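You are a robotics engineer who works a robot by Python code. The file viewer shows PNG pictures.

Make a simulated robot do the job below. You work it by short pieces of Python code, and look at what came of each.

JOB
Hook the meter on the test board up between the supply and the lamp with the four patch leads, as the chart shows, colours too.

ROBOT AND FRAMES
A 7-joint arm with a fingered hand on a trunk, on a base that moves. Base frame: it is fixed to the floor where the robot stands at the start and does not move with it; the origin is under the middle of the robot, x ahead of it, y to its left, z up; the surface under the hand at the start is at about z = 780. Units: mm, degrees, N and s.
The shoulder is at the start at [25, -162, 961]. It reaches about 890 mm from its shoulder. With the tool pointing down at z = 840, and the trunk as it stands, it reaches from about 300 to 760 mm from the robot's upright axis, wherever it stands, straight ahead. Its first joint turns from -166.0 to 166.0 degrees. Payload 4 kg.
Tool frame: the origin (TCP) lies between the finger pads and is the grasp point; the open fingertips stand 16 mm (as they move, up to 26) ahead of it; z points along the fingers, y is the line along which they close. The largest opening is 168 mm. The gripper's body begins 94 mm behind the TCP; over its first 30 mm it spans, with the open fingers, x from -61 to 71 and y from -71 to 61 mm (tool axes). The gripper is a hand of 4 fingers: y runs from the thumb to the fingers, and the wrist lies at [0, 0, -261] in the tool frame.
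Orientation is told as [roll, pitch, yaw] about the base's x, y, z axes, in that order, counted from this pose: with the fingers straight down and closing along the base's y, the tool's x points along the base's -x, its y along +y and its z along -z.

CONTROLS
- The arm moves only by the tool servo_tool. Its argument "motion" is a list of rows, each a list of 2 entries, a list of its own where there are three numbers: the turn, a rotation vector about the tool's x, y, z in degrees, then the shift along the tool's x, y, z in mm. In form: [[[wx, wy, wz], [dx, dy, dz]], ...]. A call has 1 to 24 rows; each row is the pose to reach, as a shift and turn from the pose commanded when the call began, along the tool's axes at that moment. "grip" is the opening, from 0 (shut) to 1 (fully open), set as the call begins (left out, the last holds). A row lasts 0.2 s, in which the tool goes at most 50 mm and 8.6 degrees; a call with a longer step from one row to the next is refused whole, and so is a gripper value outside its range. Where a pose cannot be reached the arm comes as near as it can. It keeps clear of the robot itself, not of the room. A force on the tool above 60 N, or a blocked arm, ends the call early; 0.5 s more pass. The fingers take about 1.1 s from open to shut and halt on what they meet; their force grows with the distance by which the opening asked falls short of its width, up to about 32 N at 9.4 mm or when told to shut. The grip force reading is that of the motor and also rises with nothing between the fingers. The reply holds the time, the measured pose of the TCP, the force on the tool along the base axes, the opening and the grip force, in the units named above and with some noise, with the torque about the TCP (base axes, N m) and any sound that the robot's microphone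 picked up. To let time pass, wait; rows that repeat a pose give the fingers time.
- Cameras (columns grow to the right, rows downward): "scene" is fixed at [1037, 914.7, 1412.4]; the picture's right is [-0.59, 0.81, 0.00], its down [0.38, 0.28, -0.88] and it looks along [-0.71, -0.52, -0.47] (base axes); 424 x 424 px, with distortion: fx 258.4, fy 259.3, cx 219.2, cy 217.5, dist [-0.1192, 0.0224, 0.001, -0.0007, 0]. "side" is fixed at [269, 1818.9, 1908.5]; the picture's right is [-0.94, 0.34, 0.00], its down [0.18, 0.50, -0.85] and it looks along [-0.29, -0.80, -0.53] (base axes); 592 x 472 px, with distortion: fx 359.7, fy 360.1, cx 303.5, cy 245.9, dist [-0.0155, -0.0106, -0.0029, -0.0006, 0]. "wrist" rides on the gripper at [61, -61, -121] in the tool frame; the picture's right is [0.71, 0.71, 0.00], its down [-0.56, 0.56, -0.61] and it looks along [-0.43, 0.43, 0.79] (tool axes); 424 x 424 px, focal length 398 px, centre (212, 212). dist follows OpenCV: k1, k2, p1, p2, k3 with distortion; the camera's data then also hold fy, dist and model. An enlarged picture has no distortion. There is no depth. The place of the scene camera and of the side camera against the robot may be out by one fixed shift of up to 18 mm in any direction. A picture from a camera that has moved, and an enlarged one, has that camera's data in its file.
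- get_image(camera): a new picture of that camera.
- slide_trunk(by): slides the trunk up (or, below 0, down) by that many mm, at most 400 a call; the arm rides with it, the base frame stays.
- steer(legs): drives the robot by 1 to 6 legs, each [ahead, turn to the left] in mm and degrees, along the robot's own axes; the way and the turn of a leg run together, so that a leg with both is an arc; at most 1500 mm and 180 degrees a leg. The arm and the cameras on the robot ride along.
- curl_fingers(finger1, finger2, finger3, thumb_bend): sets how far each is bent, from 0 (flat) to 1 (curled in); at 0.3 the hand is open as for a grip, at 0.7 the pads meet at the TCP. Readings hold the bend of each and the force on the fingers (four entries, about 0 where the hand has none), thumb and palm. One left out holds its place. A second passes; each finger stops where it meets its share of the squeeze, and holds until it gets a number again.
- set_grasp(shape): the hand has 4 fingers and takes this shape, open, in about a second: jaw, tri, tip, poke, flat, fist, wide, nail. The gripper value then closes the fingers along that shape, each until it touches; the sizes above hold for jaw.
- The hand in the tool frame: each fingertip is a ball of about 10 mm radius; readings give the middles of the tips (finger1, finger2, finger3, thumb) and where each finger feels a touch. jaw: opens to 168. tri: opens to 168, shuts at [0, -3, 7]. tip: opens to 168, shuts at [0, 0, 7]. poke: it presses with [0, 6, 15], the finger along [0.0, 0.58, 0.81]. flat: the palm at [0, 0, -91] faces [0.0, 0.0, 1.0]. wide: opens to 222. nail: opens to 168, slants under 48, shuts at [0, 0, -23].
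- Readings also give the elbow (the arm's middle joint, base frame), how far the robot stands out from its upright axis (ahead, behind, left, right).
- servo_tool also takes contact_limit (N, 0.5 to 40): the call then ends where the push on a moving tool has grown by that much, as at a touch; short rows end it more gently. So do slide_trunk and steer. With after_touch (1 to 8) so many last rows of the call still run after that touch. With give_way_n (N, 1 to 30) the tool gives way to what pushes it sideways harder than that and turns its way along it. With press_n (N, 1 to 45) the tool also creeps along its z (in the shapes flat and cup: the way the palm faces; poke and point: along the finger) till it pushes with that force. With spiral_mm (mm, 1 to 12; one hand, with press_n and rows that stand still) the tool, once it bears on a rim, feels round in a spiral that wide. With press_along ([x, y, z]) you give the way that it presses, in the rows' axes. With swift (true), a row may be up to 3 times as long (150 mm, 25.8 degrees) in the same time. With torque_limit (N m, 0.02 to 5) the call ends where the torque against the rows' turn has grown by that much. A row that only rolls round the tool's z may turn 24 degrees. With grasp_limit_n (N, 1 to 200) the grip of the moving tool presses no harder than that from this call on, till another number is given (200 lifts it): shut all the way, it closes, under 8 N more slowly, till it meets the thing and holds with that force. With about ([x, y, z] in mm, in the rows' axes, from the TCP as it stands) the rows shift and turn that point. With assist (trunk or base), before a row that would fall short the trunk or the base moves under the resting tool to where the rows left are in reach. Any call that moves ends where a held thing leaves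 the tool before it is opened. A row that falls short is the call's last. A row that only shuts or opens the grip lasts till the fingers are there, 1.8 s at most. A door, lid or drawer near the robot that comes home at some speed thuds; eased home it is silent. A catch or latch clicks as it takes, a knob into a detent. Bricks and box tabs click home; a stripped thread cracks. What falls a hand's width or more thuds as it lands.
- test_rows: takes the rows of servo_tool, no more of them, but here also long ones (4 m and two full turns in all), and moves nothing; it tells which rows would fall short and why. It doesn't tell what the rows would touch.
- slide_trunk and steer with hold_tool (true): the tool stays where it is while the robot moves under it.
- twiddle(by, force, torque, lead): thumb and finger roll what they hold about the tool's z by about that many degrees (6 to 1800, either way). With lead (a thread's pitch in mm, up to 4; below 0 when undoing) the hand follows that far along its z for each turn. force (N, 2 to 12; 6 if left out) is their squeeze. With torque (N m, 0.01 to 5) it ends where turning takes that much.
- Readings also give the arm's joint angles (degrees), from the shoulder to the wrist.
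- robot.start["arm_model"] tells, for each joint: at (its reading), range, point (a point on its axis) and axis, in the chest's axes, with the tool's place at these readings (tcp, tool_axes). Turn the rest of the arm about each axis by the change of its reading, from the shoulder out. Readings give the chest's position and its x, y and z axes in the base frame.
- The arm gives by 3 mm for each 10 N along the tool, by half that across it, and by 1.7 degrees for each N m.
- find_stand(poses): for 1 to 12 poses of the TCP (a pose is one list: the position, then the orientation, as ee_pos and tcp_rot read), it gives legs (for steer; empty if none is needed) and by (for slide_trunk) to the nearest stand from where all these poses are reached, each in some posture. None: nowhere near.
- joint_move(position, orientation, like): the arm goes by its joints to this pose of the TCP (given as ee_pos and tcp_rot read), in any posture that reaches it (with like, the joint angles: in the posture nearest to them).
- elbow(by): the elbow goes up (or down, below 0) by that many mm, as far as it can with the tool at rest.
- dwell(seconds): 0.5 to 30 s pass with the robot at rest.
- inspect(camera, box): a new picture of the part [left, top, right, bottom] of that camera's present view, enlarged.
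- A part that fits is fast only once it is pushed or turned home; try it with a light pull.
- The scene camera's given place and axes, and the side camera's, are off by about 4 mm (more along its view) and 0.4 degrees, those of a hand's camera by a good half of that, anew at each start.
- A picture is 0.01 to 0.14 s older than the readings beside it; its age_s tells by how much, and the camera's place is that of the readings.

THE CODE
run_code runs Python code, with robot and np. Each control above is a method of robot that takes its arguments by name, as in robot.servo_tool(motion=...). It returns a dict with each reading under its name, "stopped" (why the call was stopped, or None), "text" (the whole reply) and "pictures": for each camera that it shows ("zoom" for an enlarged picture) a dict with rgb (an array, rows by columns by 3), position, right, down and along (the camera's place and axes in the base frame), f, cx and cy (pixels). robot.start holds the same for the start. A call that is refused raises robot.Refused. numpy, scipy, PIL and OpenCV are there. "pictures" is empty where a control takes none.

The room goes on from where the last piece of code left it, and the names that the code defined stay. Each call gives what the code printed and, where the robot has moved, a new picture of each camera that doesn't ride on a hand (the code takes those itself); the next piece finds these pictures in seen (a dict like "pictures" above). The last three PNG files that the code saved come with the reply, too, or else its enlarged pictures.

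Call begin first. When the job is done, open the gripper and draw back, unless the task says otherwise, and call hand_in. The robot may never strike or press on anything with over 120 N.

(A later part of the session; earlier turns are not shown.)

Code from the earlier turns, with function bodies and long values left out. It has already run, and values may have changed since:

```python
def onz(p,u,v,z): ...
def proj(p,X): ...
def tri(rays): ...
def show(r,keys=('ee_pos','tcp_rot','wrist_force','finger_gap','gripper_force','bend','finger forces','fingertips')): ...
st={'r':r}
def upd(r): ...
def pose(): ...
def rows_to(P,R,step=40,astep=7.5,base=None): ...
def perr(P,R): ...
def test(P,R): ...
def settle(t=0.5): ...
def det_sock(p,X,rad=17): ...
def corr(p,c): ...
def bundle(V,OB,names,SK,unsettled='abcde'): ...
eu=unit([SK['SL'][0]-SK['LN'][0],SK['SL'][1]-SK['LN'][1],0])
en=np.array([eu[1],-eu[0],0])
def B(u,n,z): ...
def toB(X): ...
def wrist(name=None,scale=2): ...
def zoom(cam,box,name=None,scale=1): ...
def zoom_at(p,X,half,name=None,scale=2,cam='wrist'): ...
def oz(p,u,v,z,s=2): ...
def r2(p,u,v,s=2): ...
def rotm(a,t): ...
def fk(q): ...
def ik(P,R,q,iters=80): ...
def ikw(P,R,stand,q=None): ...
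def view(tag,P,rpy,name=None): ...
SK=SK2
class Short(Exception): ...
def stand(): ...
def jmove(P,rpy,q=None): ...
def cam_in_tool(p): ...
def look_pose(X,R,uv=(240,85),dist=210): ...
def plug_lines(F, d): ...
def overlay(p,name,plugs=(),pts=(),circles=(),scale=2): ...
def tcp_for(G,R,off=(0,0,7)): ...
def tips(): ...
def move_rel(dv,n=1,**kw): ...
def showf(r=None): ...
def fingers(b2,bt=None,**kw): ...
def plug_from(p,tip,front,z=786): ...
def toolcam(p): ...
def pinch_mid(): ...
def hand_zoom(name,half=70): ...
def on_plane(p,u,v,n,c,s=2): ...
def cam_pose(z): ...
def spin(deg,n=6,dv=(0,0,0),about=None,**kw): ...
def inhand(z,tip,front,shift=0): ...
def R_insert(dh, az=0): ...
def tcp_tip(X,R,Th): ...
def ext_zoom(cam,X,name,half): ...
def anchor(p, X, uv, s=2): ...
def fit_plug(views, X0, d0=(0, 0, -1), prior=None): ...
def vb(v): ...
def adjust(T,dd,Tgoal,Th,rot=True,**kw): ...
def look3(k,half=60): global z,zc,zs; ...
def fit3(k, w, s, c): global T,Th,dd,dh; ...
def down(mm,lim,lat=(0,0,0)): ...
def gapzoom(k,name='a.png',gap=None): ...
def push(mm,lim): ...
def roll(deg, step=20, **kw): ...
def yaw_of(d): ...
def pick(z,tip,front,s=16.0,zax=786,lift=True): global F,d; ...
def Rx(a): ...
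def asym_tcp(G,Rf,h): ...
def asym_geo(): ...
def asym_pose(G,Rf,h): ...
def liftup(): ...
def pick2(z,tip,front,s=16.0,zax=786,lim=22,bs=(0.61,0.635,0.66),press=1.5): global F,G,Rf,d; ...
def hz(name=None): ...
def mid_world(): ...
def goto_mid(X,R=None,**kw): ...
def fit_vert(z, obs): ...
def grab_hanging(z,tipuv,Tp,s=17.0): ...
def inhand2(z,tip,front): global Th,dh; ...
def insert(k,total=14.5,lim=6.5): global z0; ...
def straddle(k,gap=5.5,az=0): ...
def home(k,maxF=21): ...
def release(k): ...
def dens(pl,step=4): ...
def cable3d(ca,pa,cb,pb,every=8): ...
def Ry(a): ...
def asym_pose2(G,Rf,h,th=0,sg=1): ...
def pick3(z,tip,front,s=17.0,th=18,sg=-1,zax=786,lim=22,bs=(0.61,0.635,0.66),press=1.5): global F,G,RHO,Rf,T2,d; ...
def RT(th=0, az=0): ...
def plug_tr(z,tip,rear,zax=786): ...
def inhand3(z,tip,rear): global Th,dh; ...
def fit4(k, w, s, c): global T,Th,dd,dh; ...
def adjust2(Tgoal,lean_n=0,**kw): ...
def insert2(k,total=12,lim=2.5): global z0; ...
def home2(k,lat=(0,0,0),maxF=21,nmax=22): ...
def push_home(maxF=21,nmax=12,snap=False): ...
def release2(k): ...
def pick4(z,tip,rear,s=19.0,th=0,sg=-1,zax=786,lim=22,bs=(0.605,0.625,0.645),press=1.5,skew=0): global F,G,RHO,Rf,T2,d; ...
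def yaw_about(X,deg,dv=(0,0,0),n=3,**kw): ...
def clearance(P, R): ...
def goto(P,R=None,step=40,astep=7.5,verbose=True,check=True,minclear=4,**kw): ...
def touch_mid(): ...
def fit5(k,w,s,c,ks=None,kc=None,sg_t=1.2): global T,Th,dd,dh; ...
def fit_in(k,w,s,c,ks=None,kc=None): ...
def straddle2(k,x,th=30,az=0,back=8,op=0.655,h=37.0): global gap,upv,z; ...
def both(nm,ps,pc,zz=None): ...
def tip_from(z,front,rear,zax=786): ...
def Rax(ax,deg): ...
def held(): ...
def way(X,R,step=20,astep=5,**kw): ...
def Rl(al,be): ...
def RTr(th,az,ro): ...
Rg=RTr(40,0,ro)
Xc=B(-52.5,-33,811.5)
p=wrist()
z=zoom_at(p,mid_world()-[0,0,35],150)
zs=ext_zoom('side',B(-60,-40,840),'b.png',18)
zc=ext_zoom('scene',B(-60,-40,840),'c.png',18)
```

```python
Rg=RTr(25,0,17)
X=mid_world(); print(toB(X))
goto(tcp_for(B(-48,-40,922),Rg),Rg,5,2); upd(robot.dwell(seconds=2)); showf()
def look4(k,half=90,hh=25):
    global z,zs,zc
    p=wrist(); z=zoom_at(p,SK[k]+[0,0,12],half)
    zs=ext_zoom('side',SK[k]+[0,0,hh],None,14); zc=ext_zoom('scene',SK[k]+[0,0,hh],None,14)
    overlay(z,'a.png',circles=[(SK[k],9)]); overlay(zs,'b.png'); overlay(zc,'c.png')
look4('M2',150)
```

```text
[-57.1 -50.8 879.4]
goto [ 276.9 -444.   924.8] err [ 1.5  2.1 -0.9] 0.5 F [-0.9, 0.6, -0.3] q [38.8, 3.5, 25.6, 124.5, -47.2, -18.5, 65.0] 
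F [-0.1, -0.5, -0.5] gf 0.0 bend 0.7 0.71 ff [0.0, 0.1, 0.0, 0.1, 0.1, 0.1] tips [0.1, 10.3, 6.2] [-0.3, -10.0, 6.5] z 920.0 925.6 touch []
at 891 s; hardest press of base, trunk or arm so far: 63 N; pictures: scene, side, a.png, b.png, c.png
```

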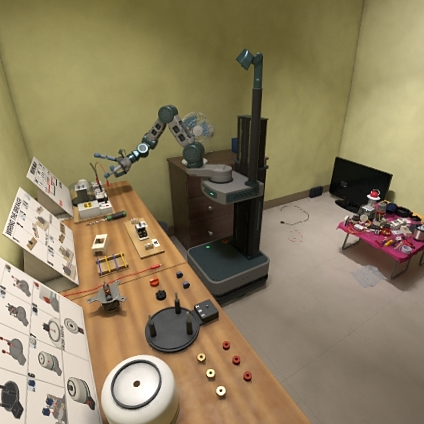

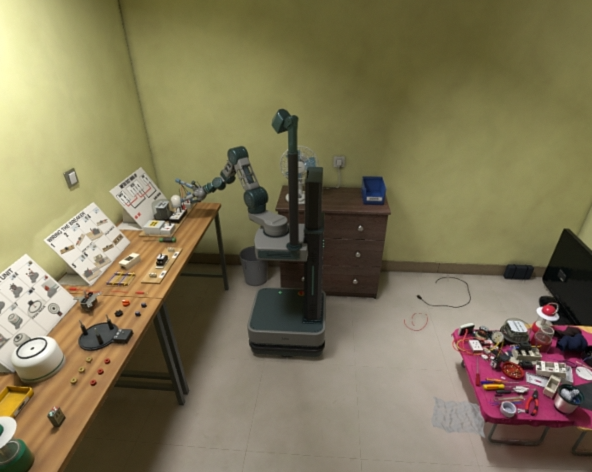

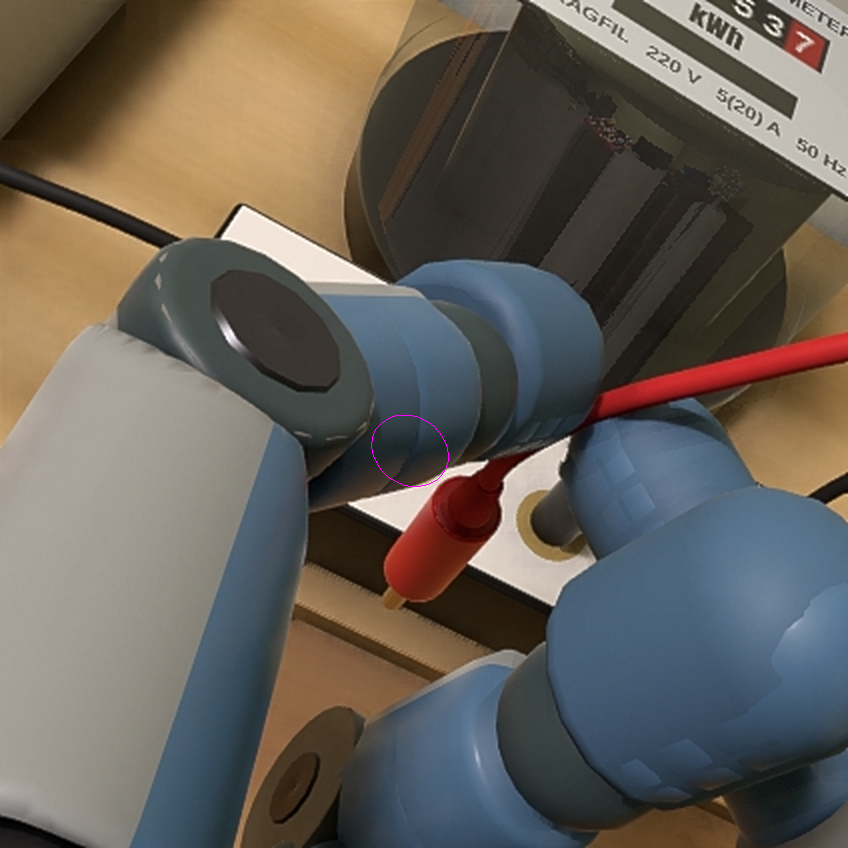

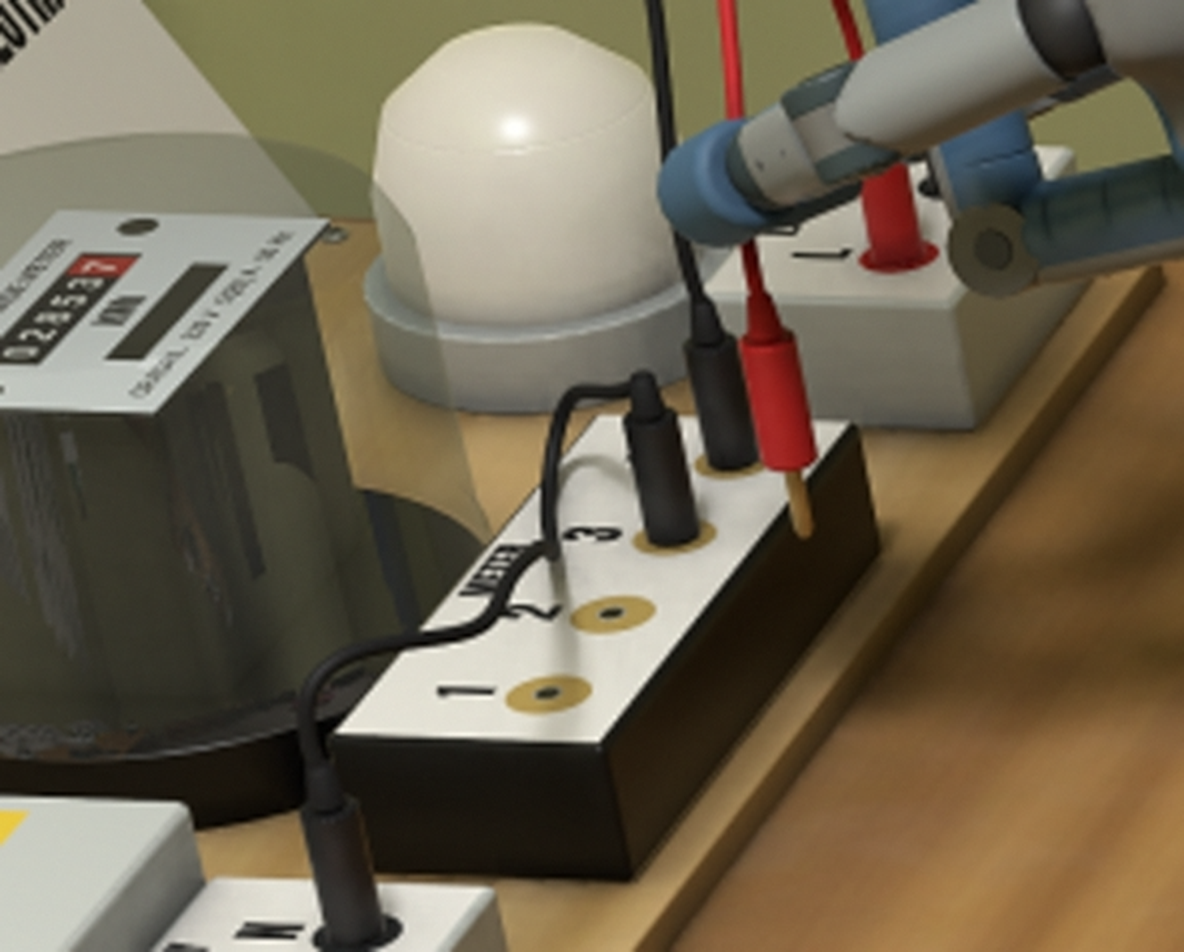

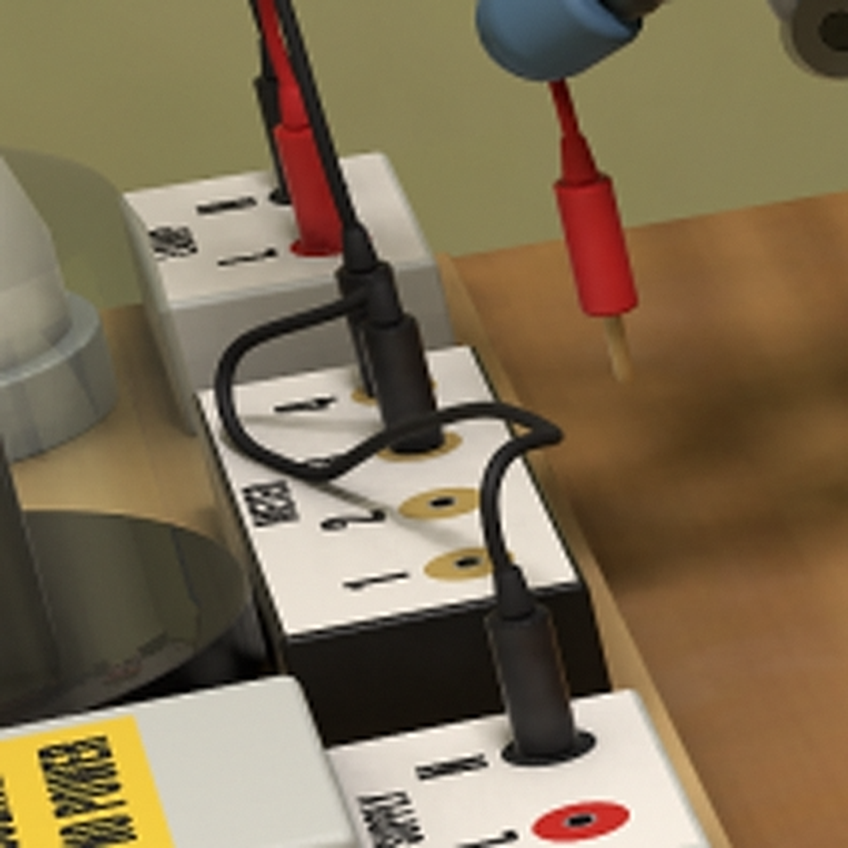

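```python
def tip3(k,w,s,c,ws=None,ss=None,cs=None):
    rays=[r2(anchor(z,SK[k],ws) if ws else z,*w)]*2
    if s: rays.append(r2(anchor(zs,SK[k],ss),*s))
    if c: rays.append(r2(anchor(zc,SK[k],cs),*c))
    X,e=tri(rays); print('tip-socket',vb(X-SK[k]),np.round(e,1),'tip-pinch',vb(X-mid_world())); return X
T=tip3('M2',(391,603),(805,536),(623,379),None,(611,613),(441,502))
dv=SK['M2']+[0,0,9]-T
move_rel(dv*[1,1,0],14); move_rel(dv*[0,0,1],4); upd(robot.dwell(seconds=2)); look4('M2',50)
```

```text
tip-socket [ -8.3 -43.1  16.8] [0.1 0.1 0.7 0.8] tip-pinch [  4.9  -1.7 -82.1]
at 897 s; hardest press of base, trunk or arm so far: 63 N; pictures: scene, side, a.png, b.png, c.png
```

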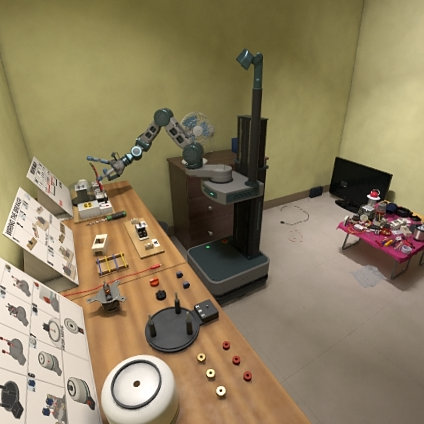

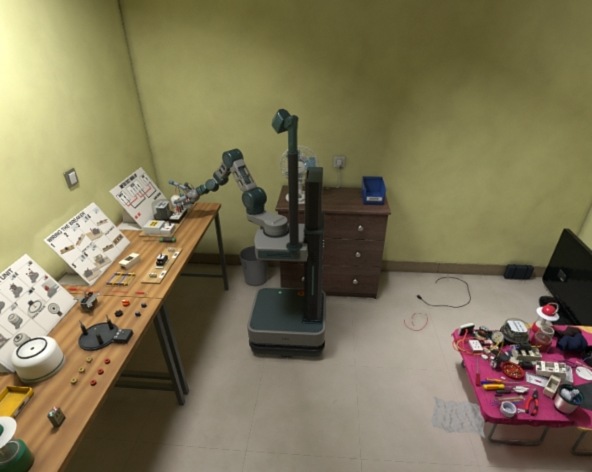

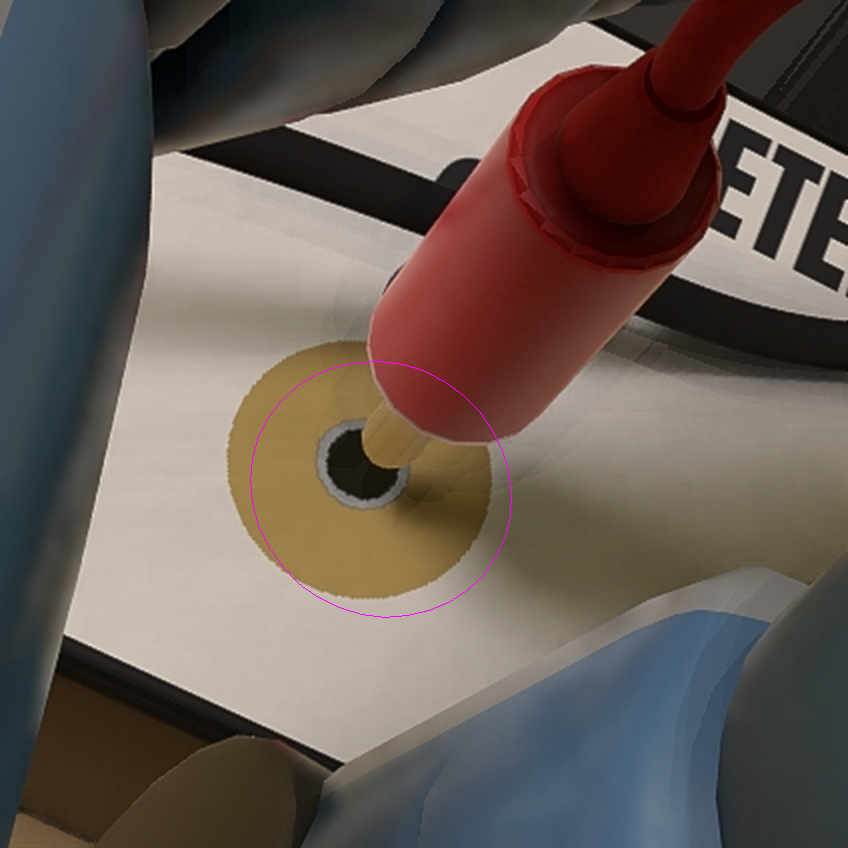

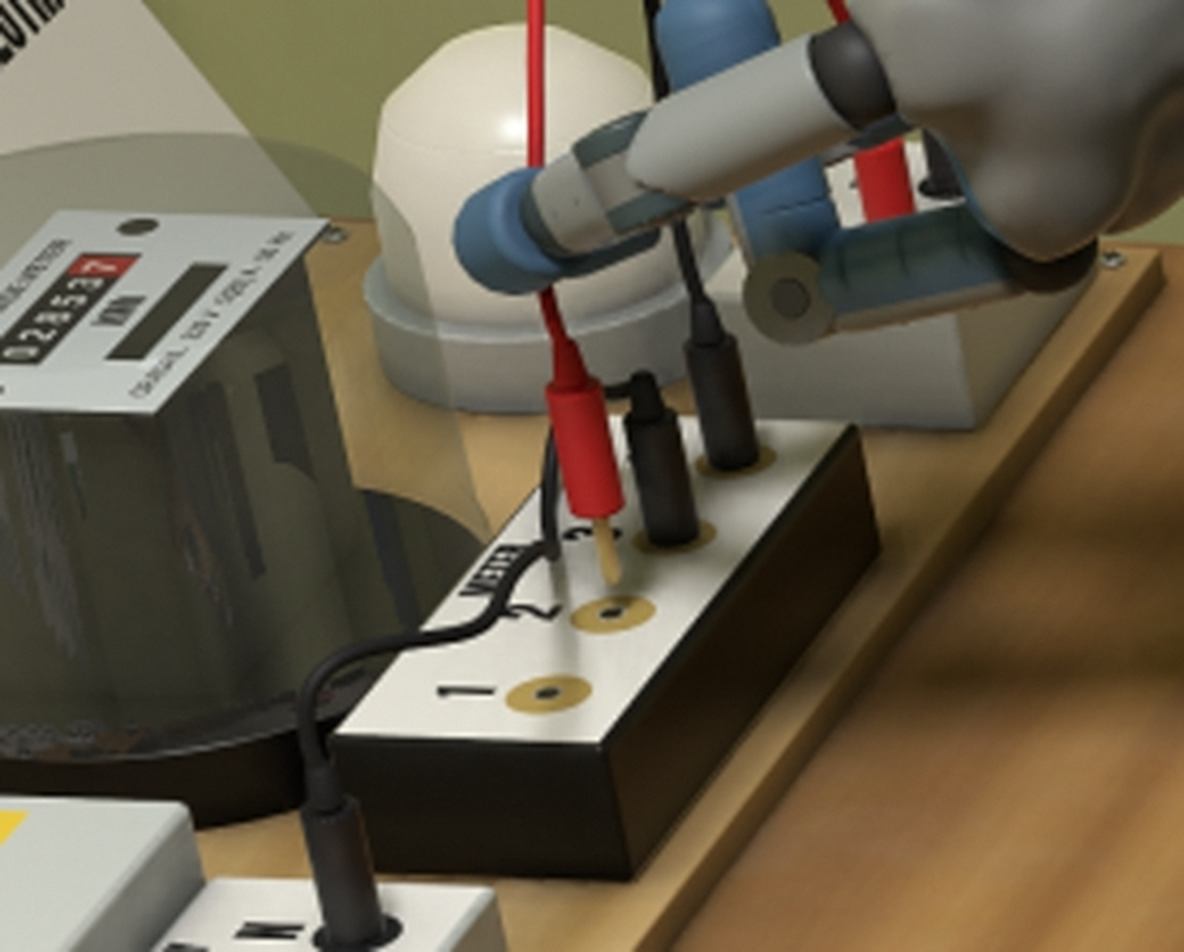

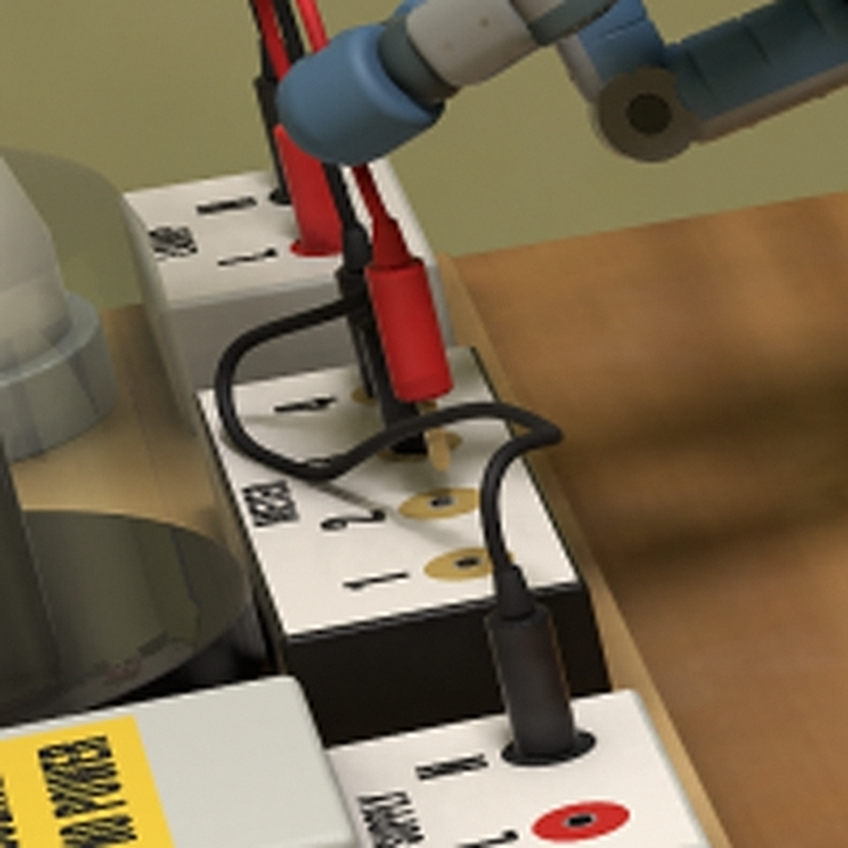

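```python
T=tip3('M2',(390,440),(612,576),(441,461),(363,463),(611,613),(441,502))
dv=SK['M2']+[0,0,4]-T
move_rel(dv,5); upd(robot.dwell(seconds=2)); look4('M2',36)
```

```text
tip-socket [ 0.  -1.8  9.3] [0.1 0.1 0.2 0.1] tip-pinch [  3.5  -4.1 -82.1]
at 900 s; hardest press of base, trunk or arm so far: 63 N; pictures: scene, side, a.png, b.png, c.png
```

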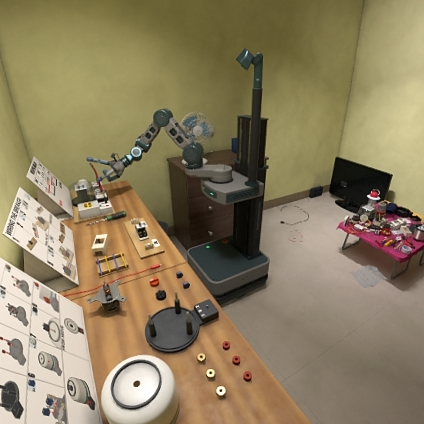

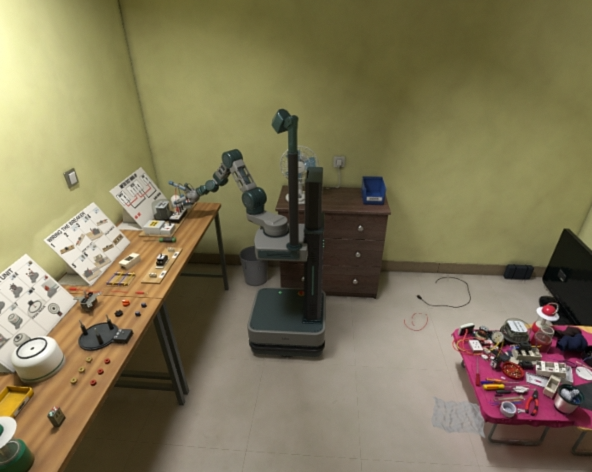

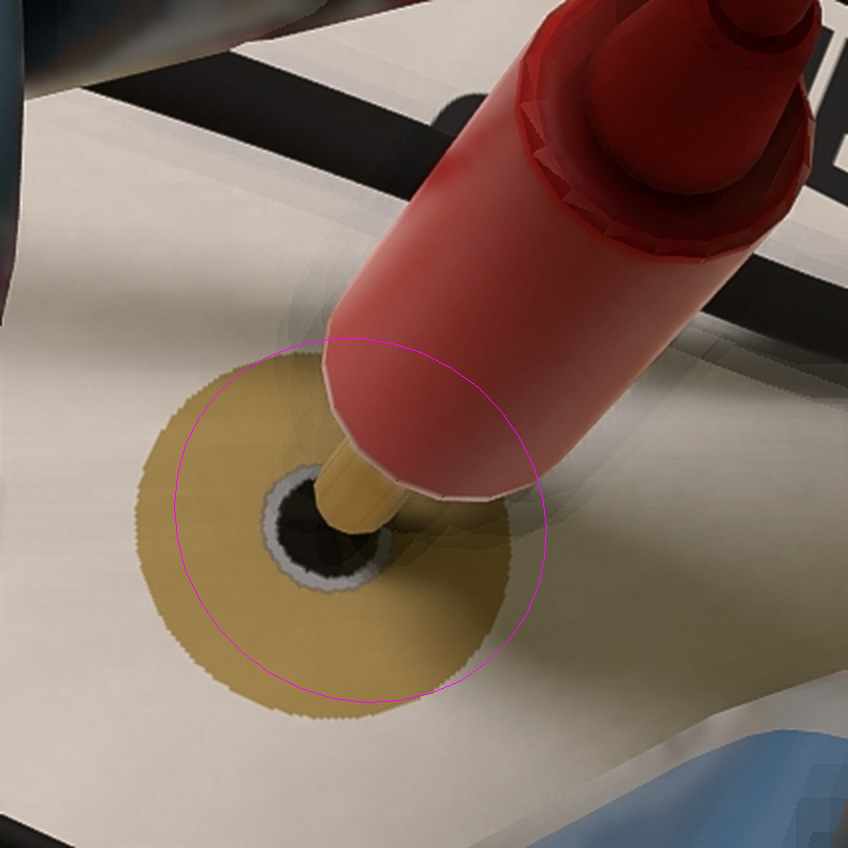

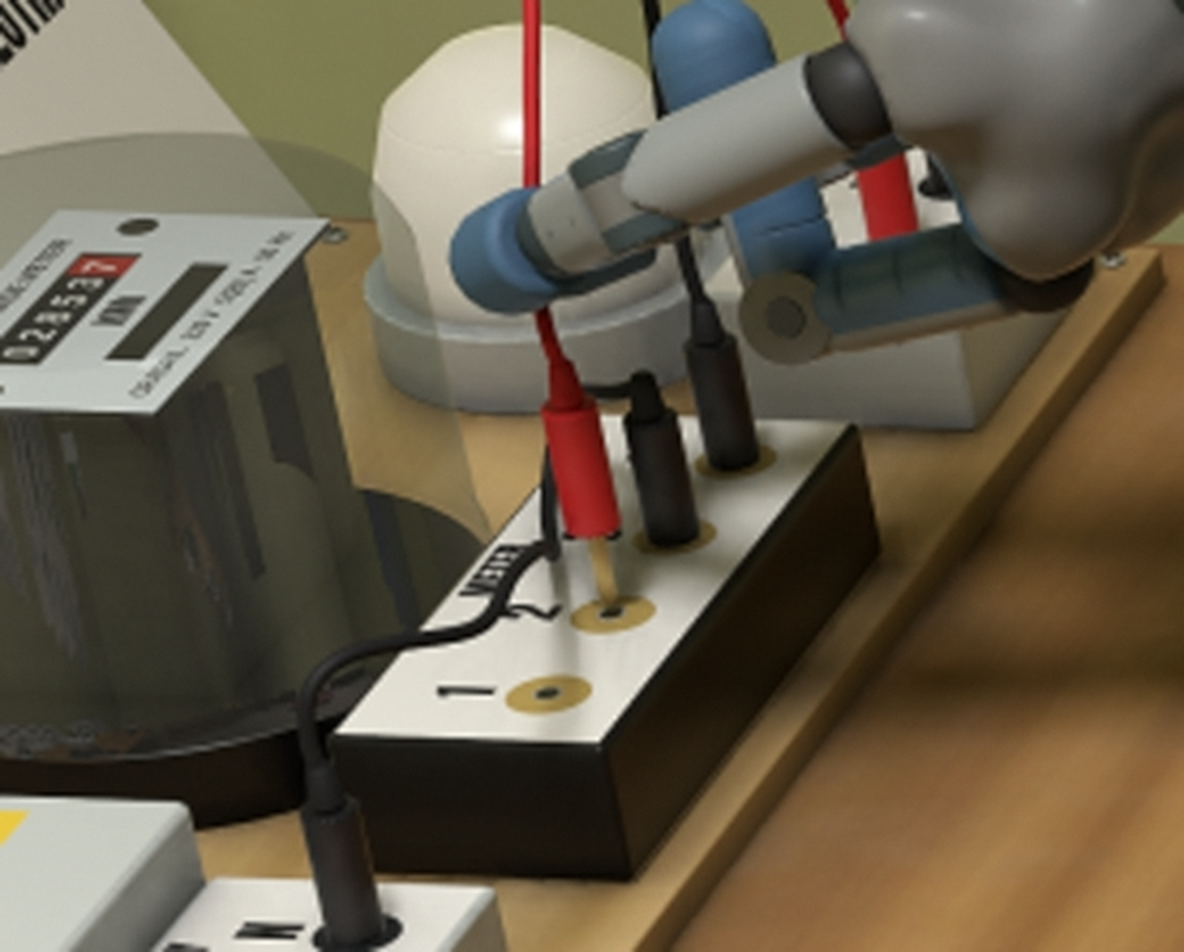

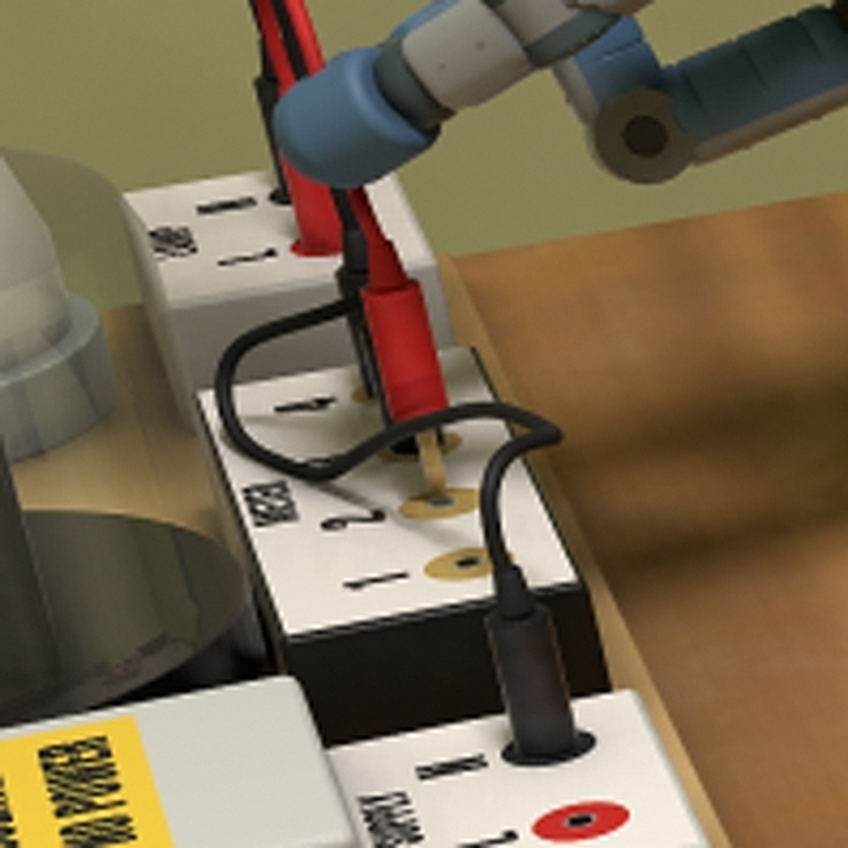

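```python
T=tip3('M2',(355,493),(608,597),(436,484),(328,528),(611,613),(441,502))
dv=SK['M2']-T
if np.linalg.norm(dv[:2])>0.4: move_rel(dv*[1,1,0],2); upd(robot.dwell(seconds=1))
z0=pose()[0][2]+dv[2]+2
move_rel([0,0,dv[2]+2-5],7); upd(robot.dwell(seconds=1)); showf(); print('depth',z0-pose()[0][2]); look4('M2',45)
```

```text
tip-socket [-0.   0.2  4.2] [0.2 0.2 0.4 0.1] tip-pinch [  2.7  -3.1 -81.9]
F [-0.7, -0.6, -0.8] gf 0.1 bend 0.7 0.71 ff [0.0, 0.1, 0.0, 0.0, 0.1, 0.1] tips [0.1, 10.3, 6.2] [-0.3, -10.0, 6.5] z 900.8 906.4 touch [] 
depth 4.133652180512854
at 903 s; hardest press of base, trunk or arm so far: 63 N; pictures: scene, side, a.png, b.png, c.png
```

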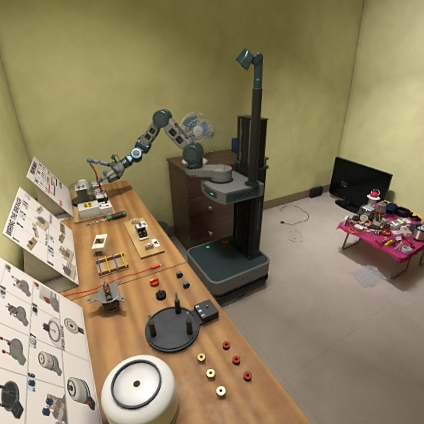

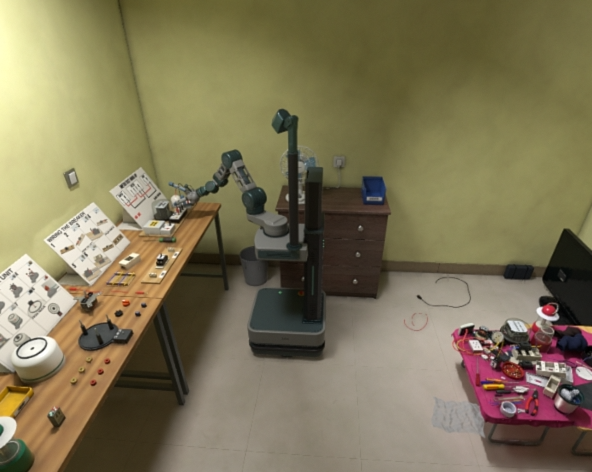

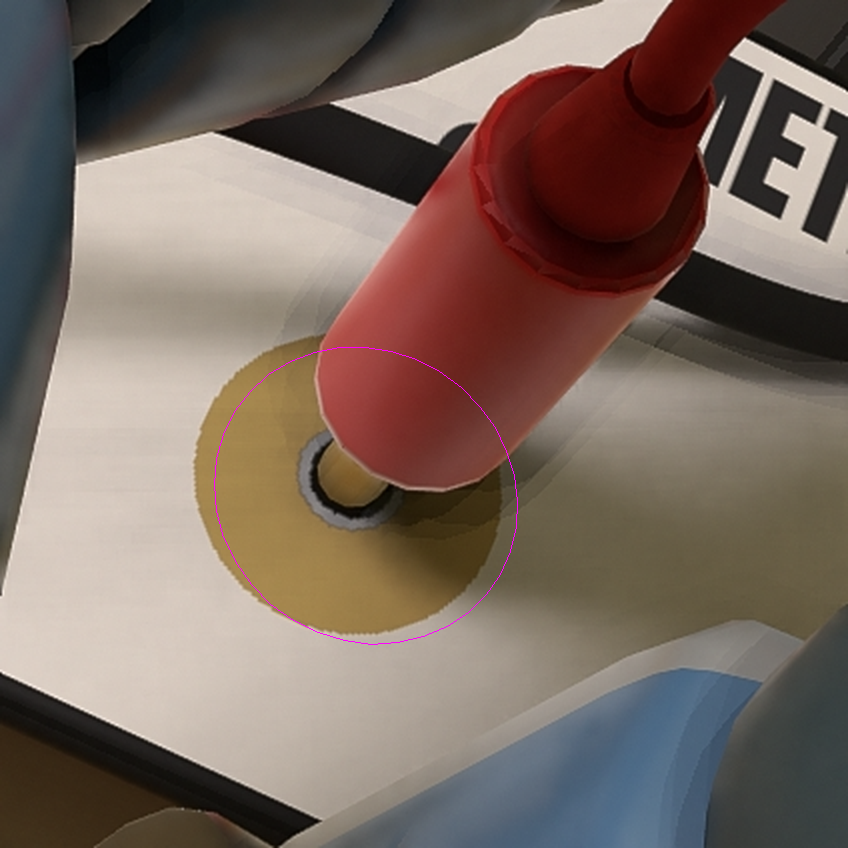

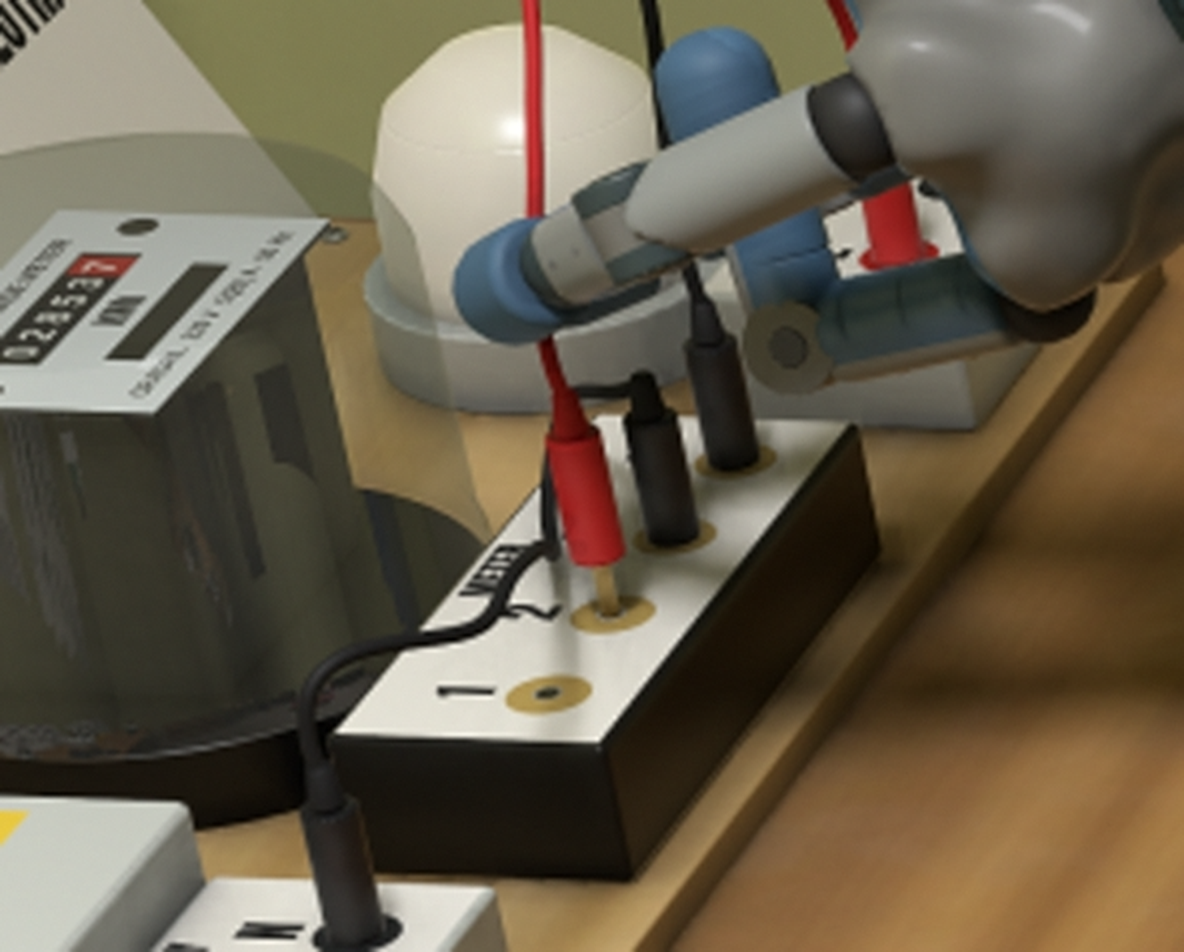

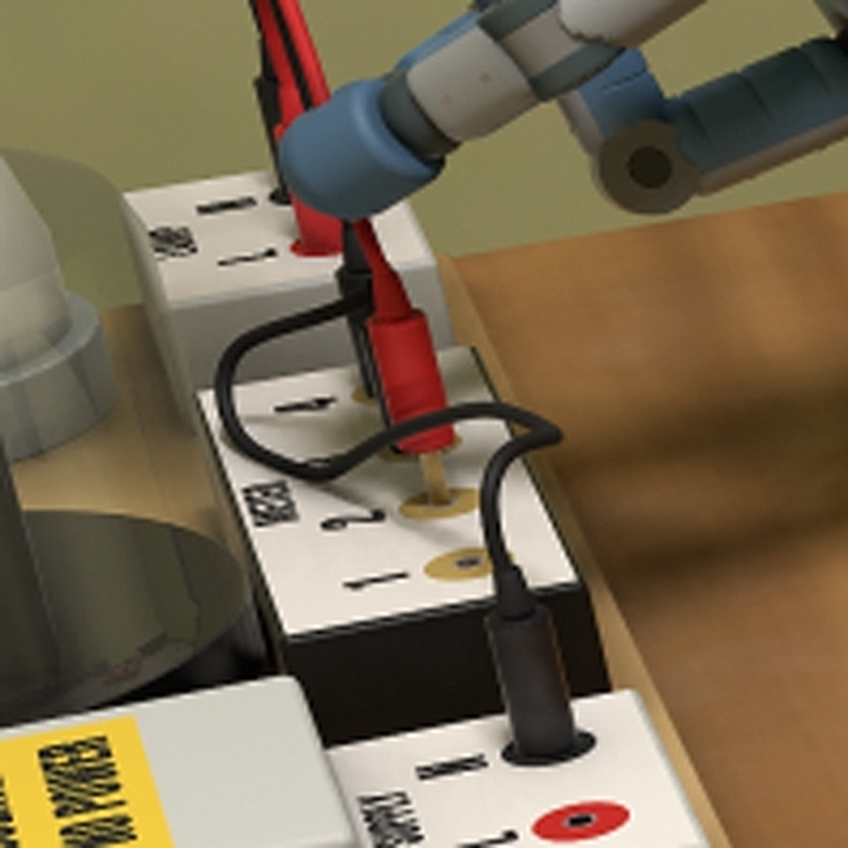

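```python
move_rel([0,0,-3],3); upd(robot.dwell(seconds=1)); showf(); print('depth',z0-pose()[0][2]); look4('M2',45)
```

```text
F [-0.2, -0.4, 1.0] gf 0.1 bend 0.7 0.71 ff [0.1, 0.0, 0.0, 0.1, 0.0, 0.0] tips [0.1, 10.3, 6.2] [-0.3, -10.0, 6.5] z 897.0 902.6 touch [] 
depth 7.933652180512809
at 905 s; hardest press of base, trunk or arm so far: 63 N; pictures: scene, side, a.png, b.png, c.png
```

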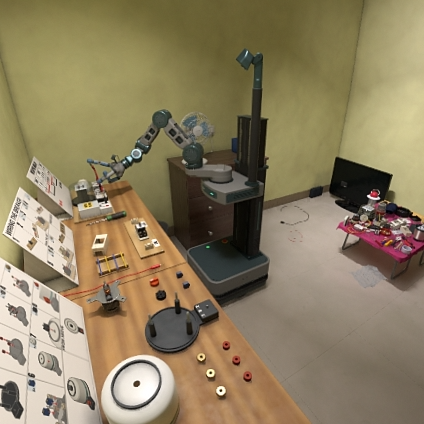

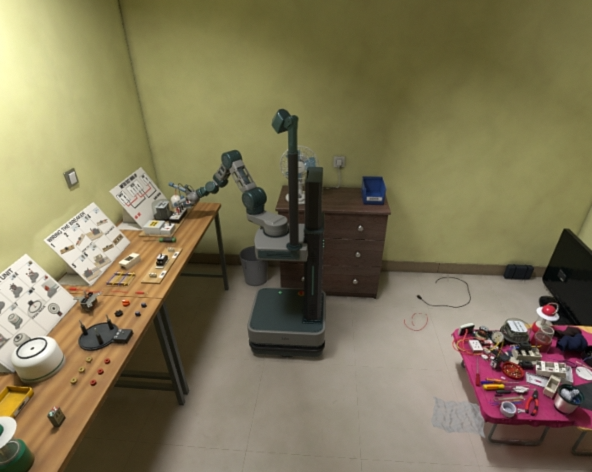

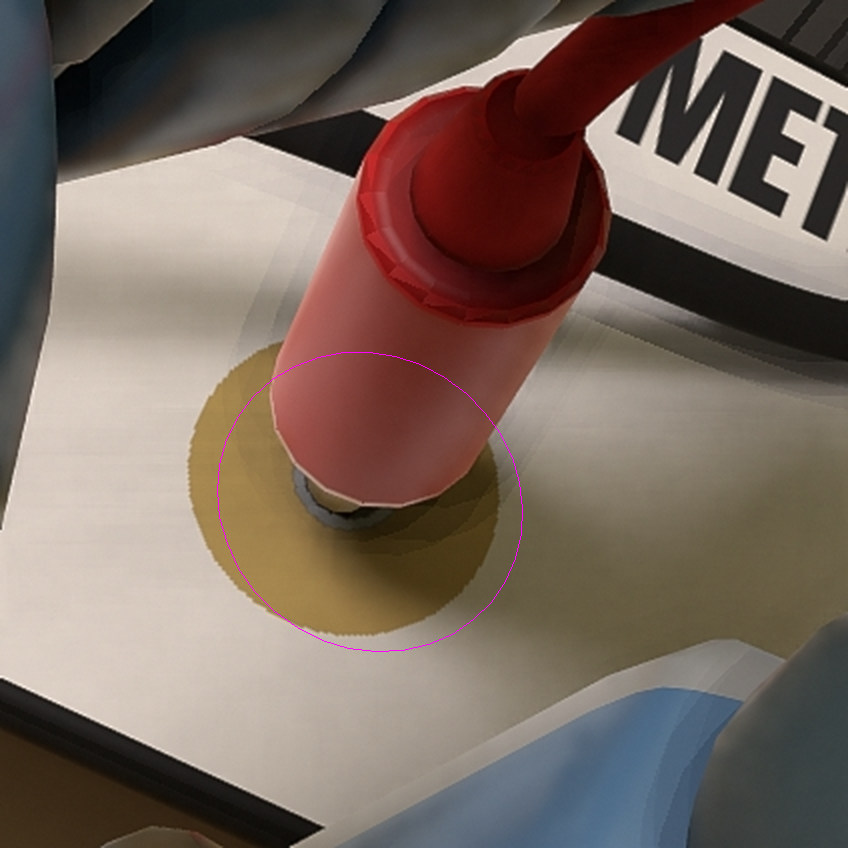

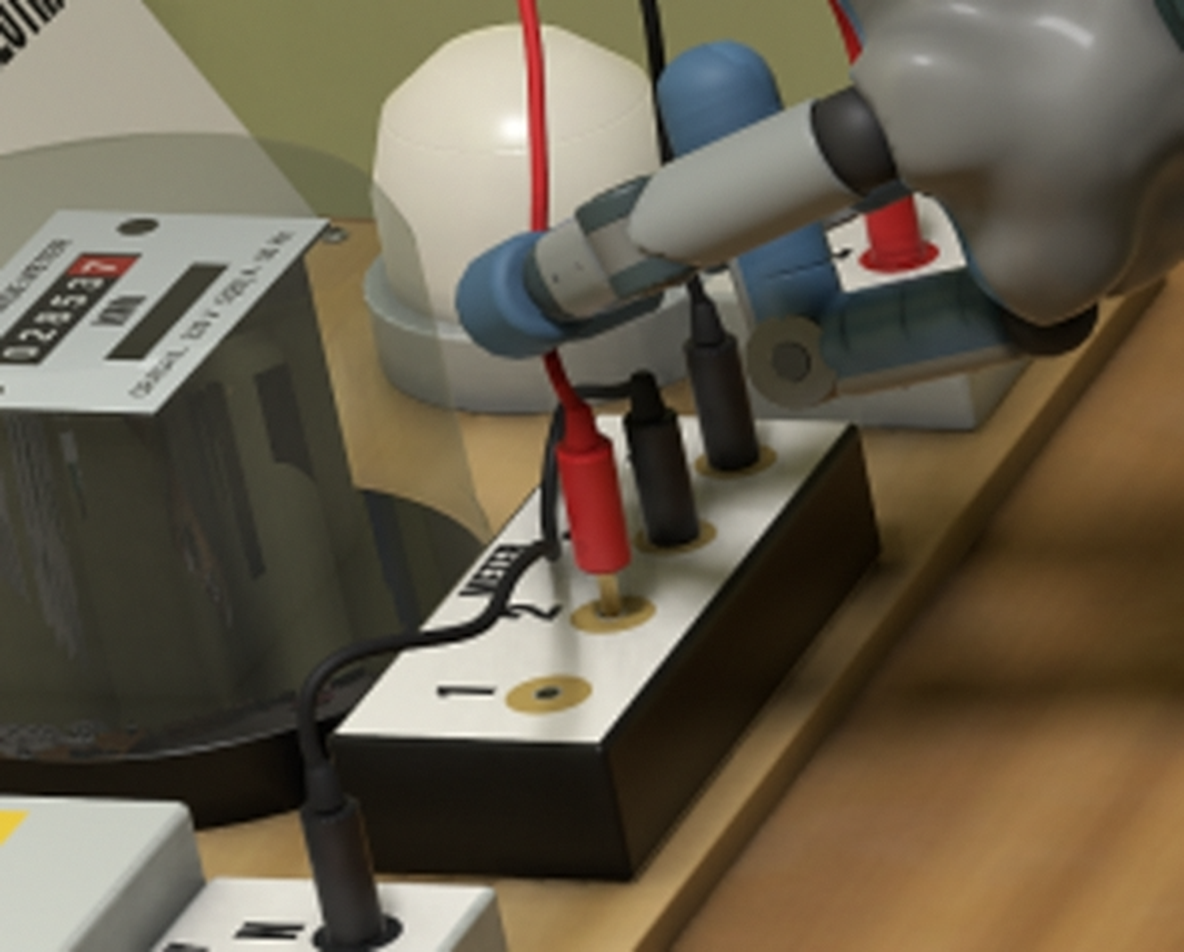

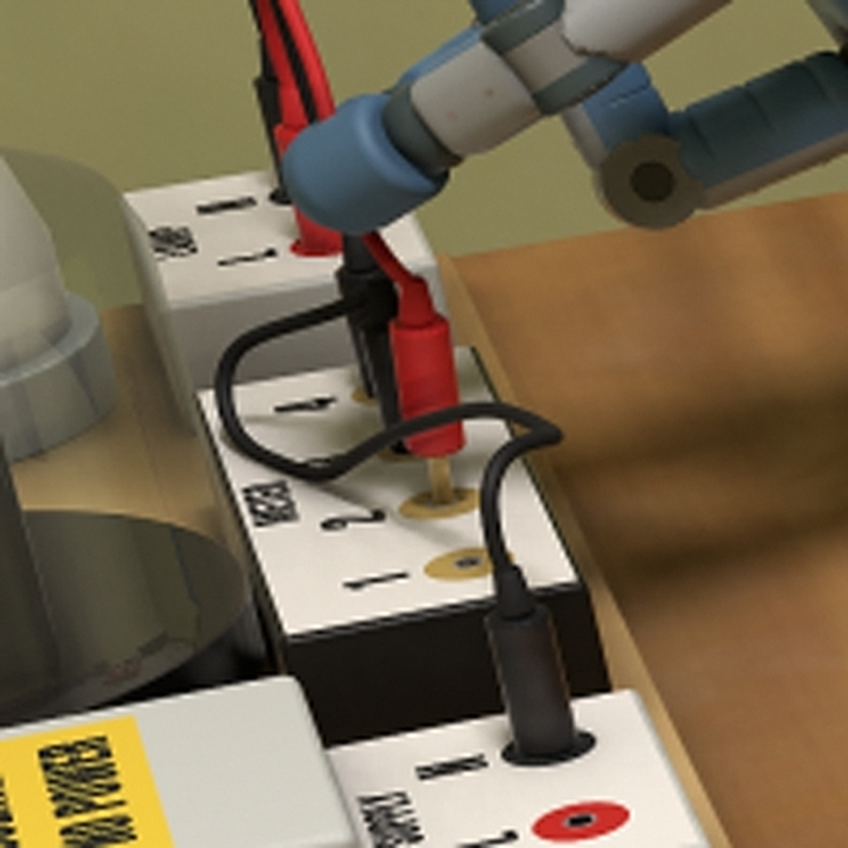

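```python
move_rel([0,0,1],1); fingers(0.68); fingers(0.655); upd(robot.dwell(seconds=1.5)); look4('M2',60)
```

```text
F [0.1, 0.1, -0.8] gf 0.1 bend 0.68 0.68 ff [0.1, 0.1, 0.1, 0.0, 0.0, 0.0] tips [-0.7, 12.7, 7.0] [0.4, -13.5, 5.9] z 895.9 905.1 touch [] 
F [0.3, 0.2, -0.2] gf 0.1 bend 0.65 0.65 ff [0.0, 0.0, 0.0, 0.0, 0.0, 0.1] tips [0.7, 19.7, 6.0] [0.4, -19.5, 6.0] z 895.4 906.9 touch []
at 909 s; hardest press of base, trunk or arm so far: 63 N; pictures: scene, side, a.png, b.png, c.png
```

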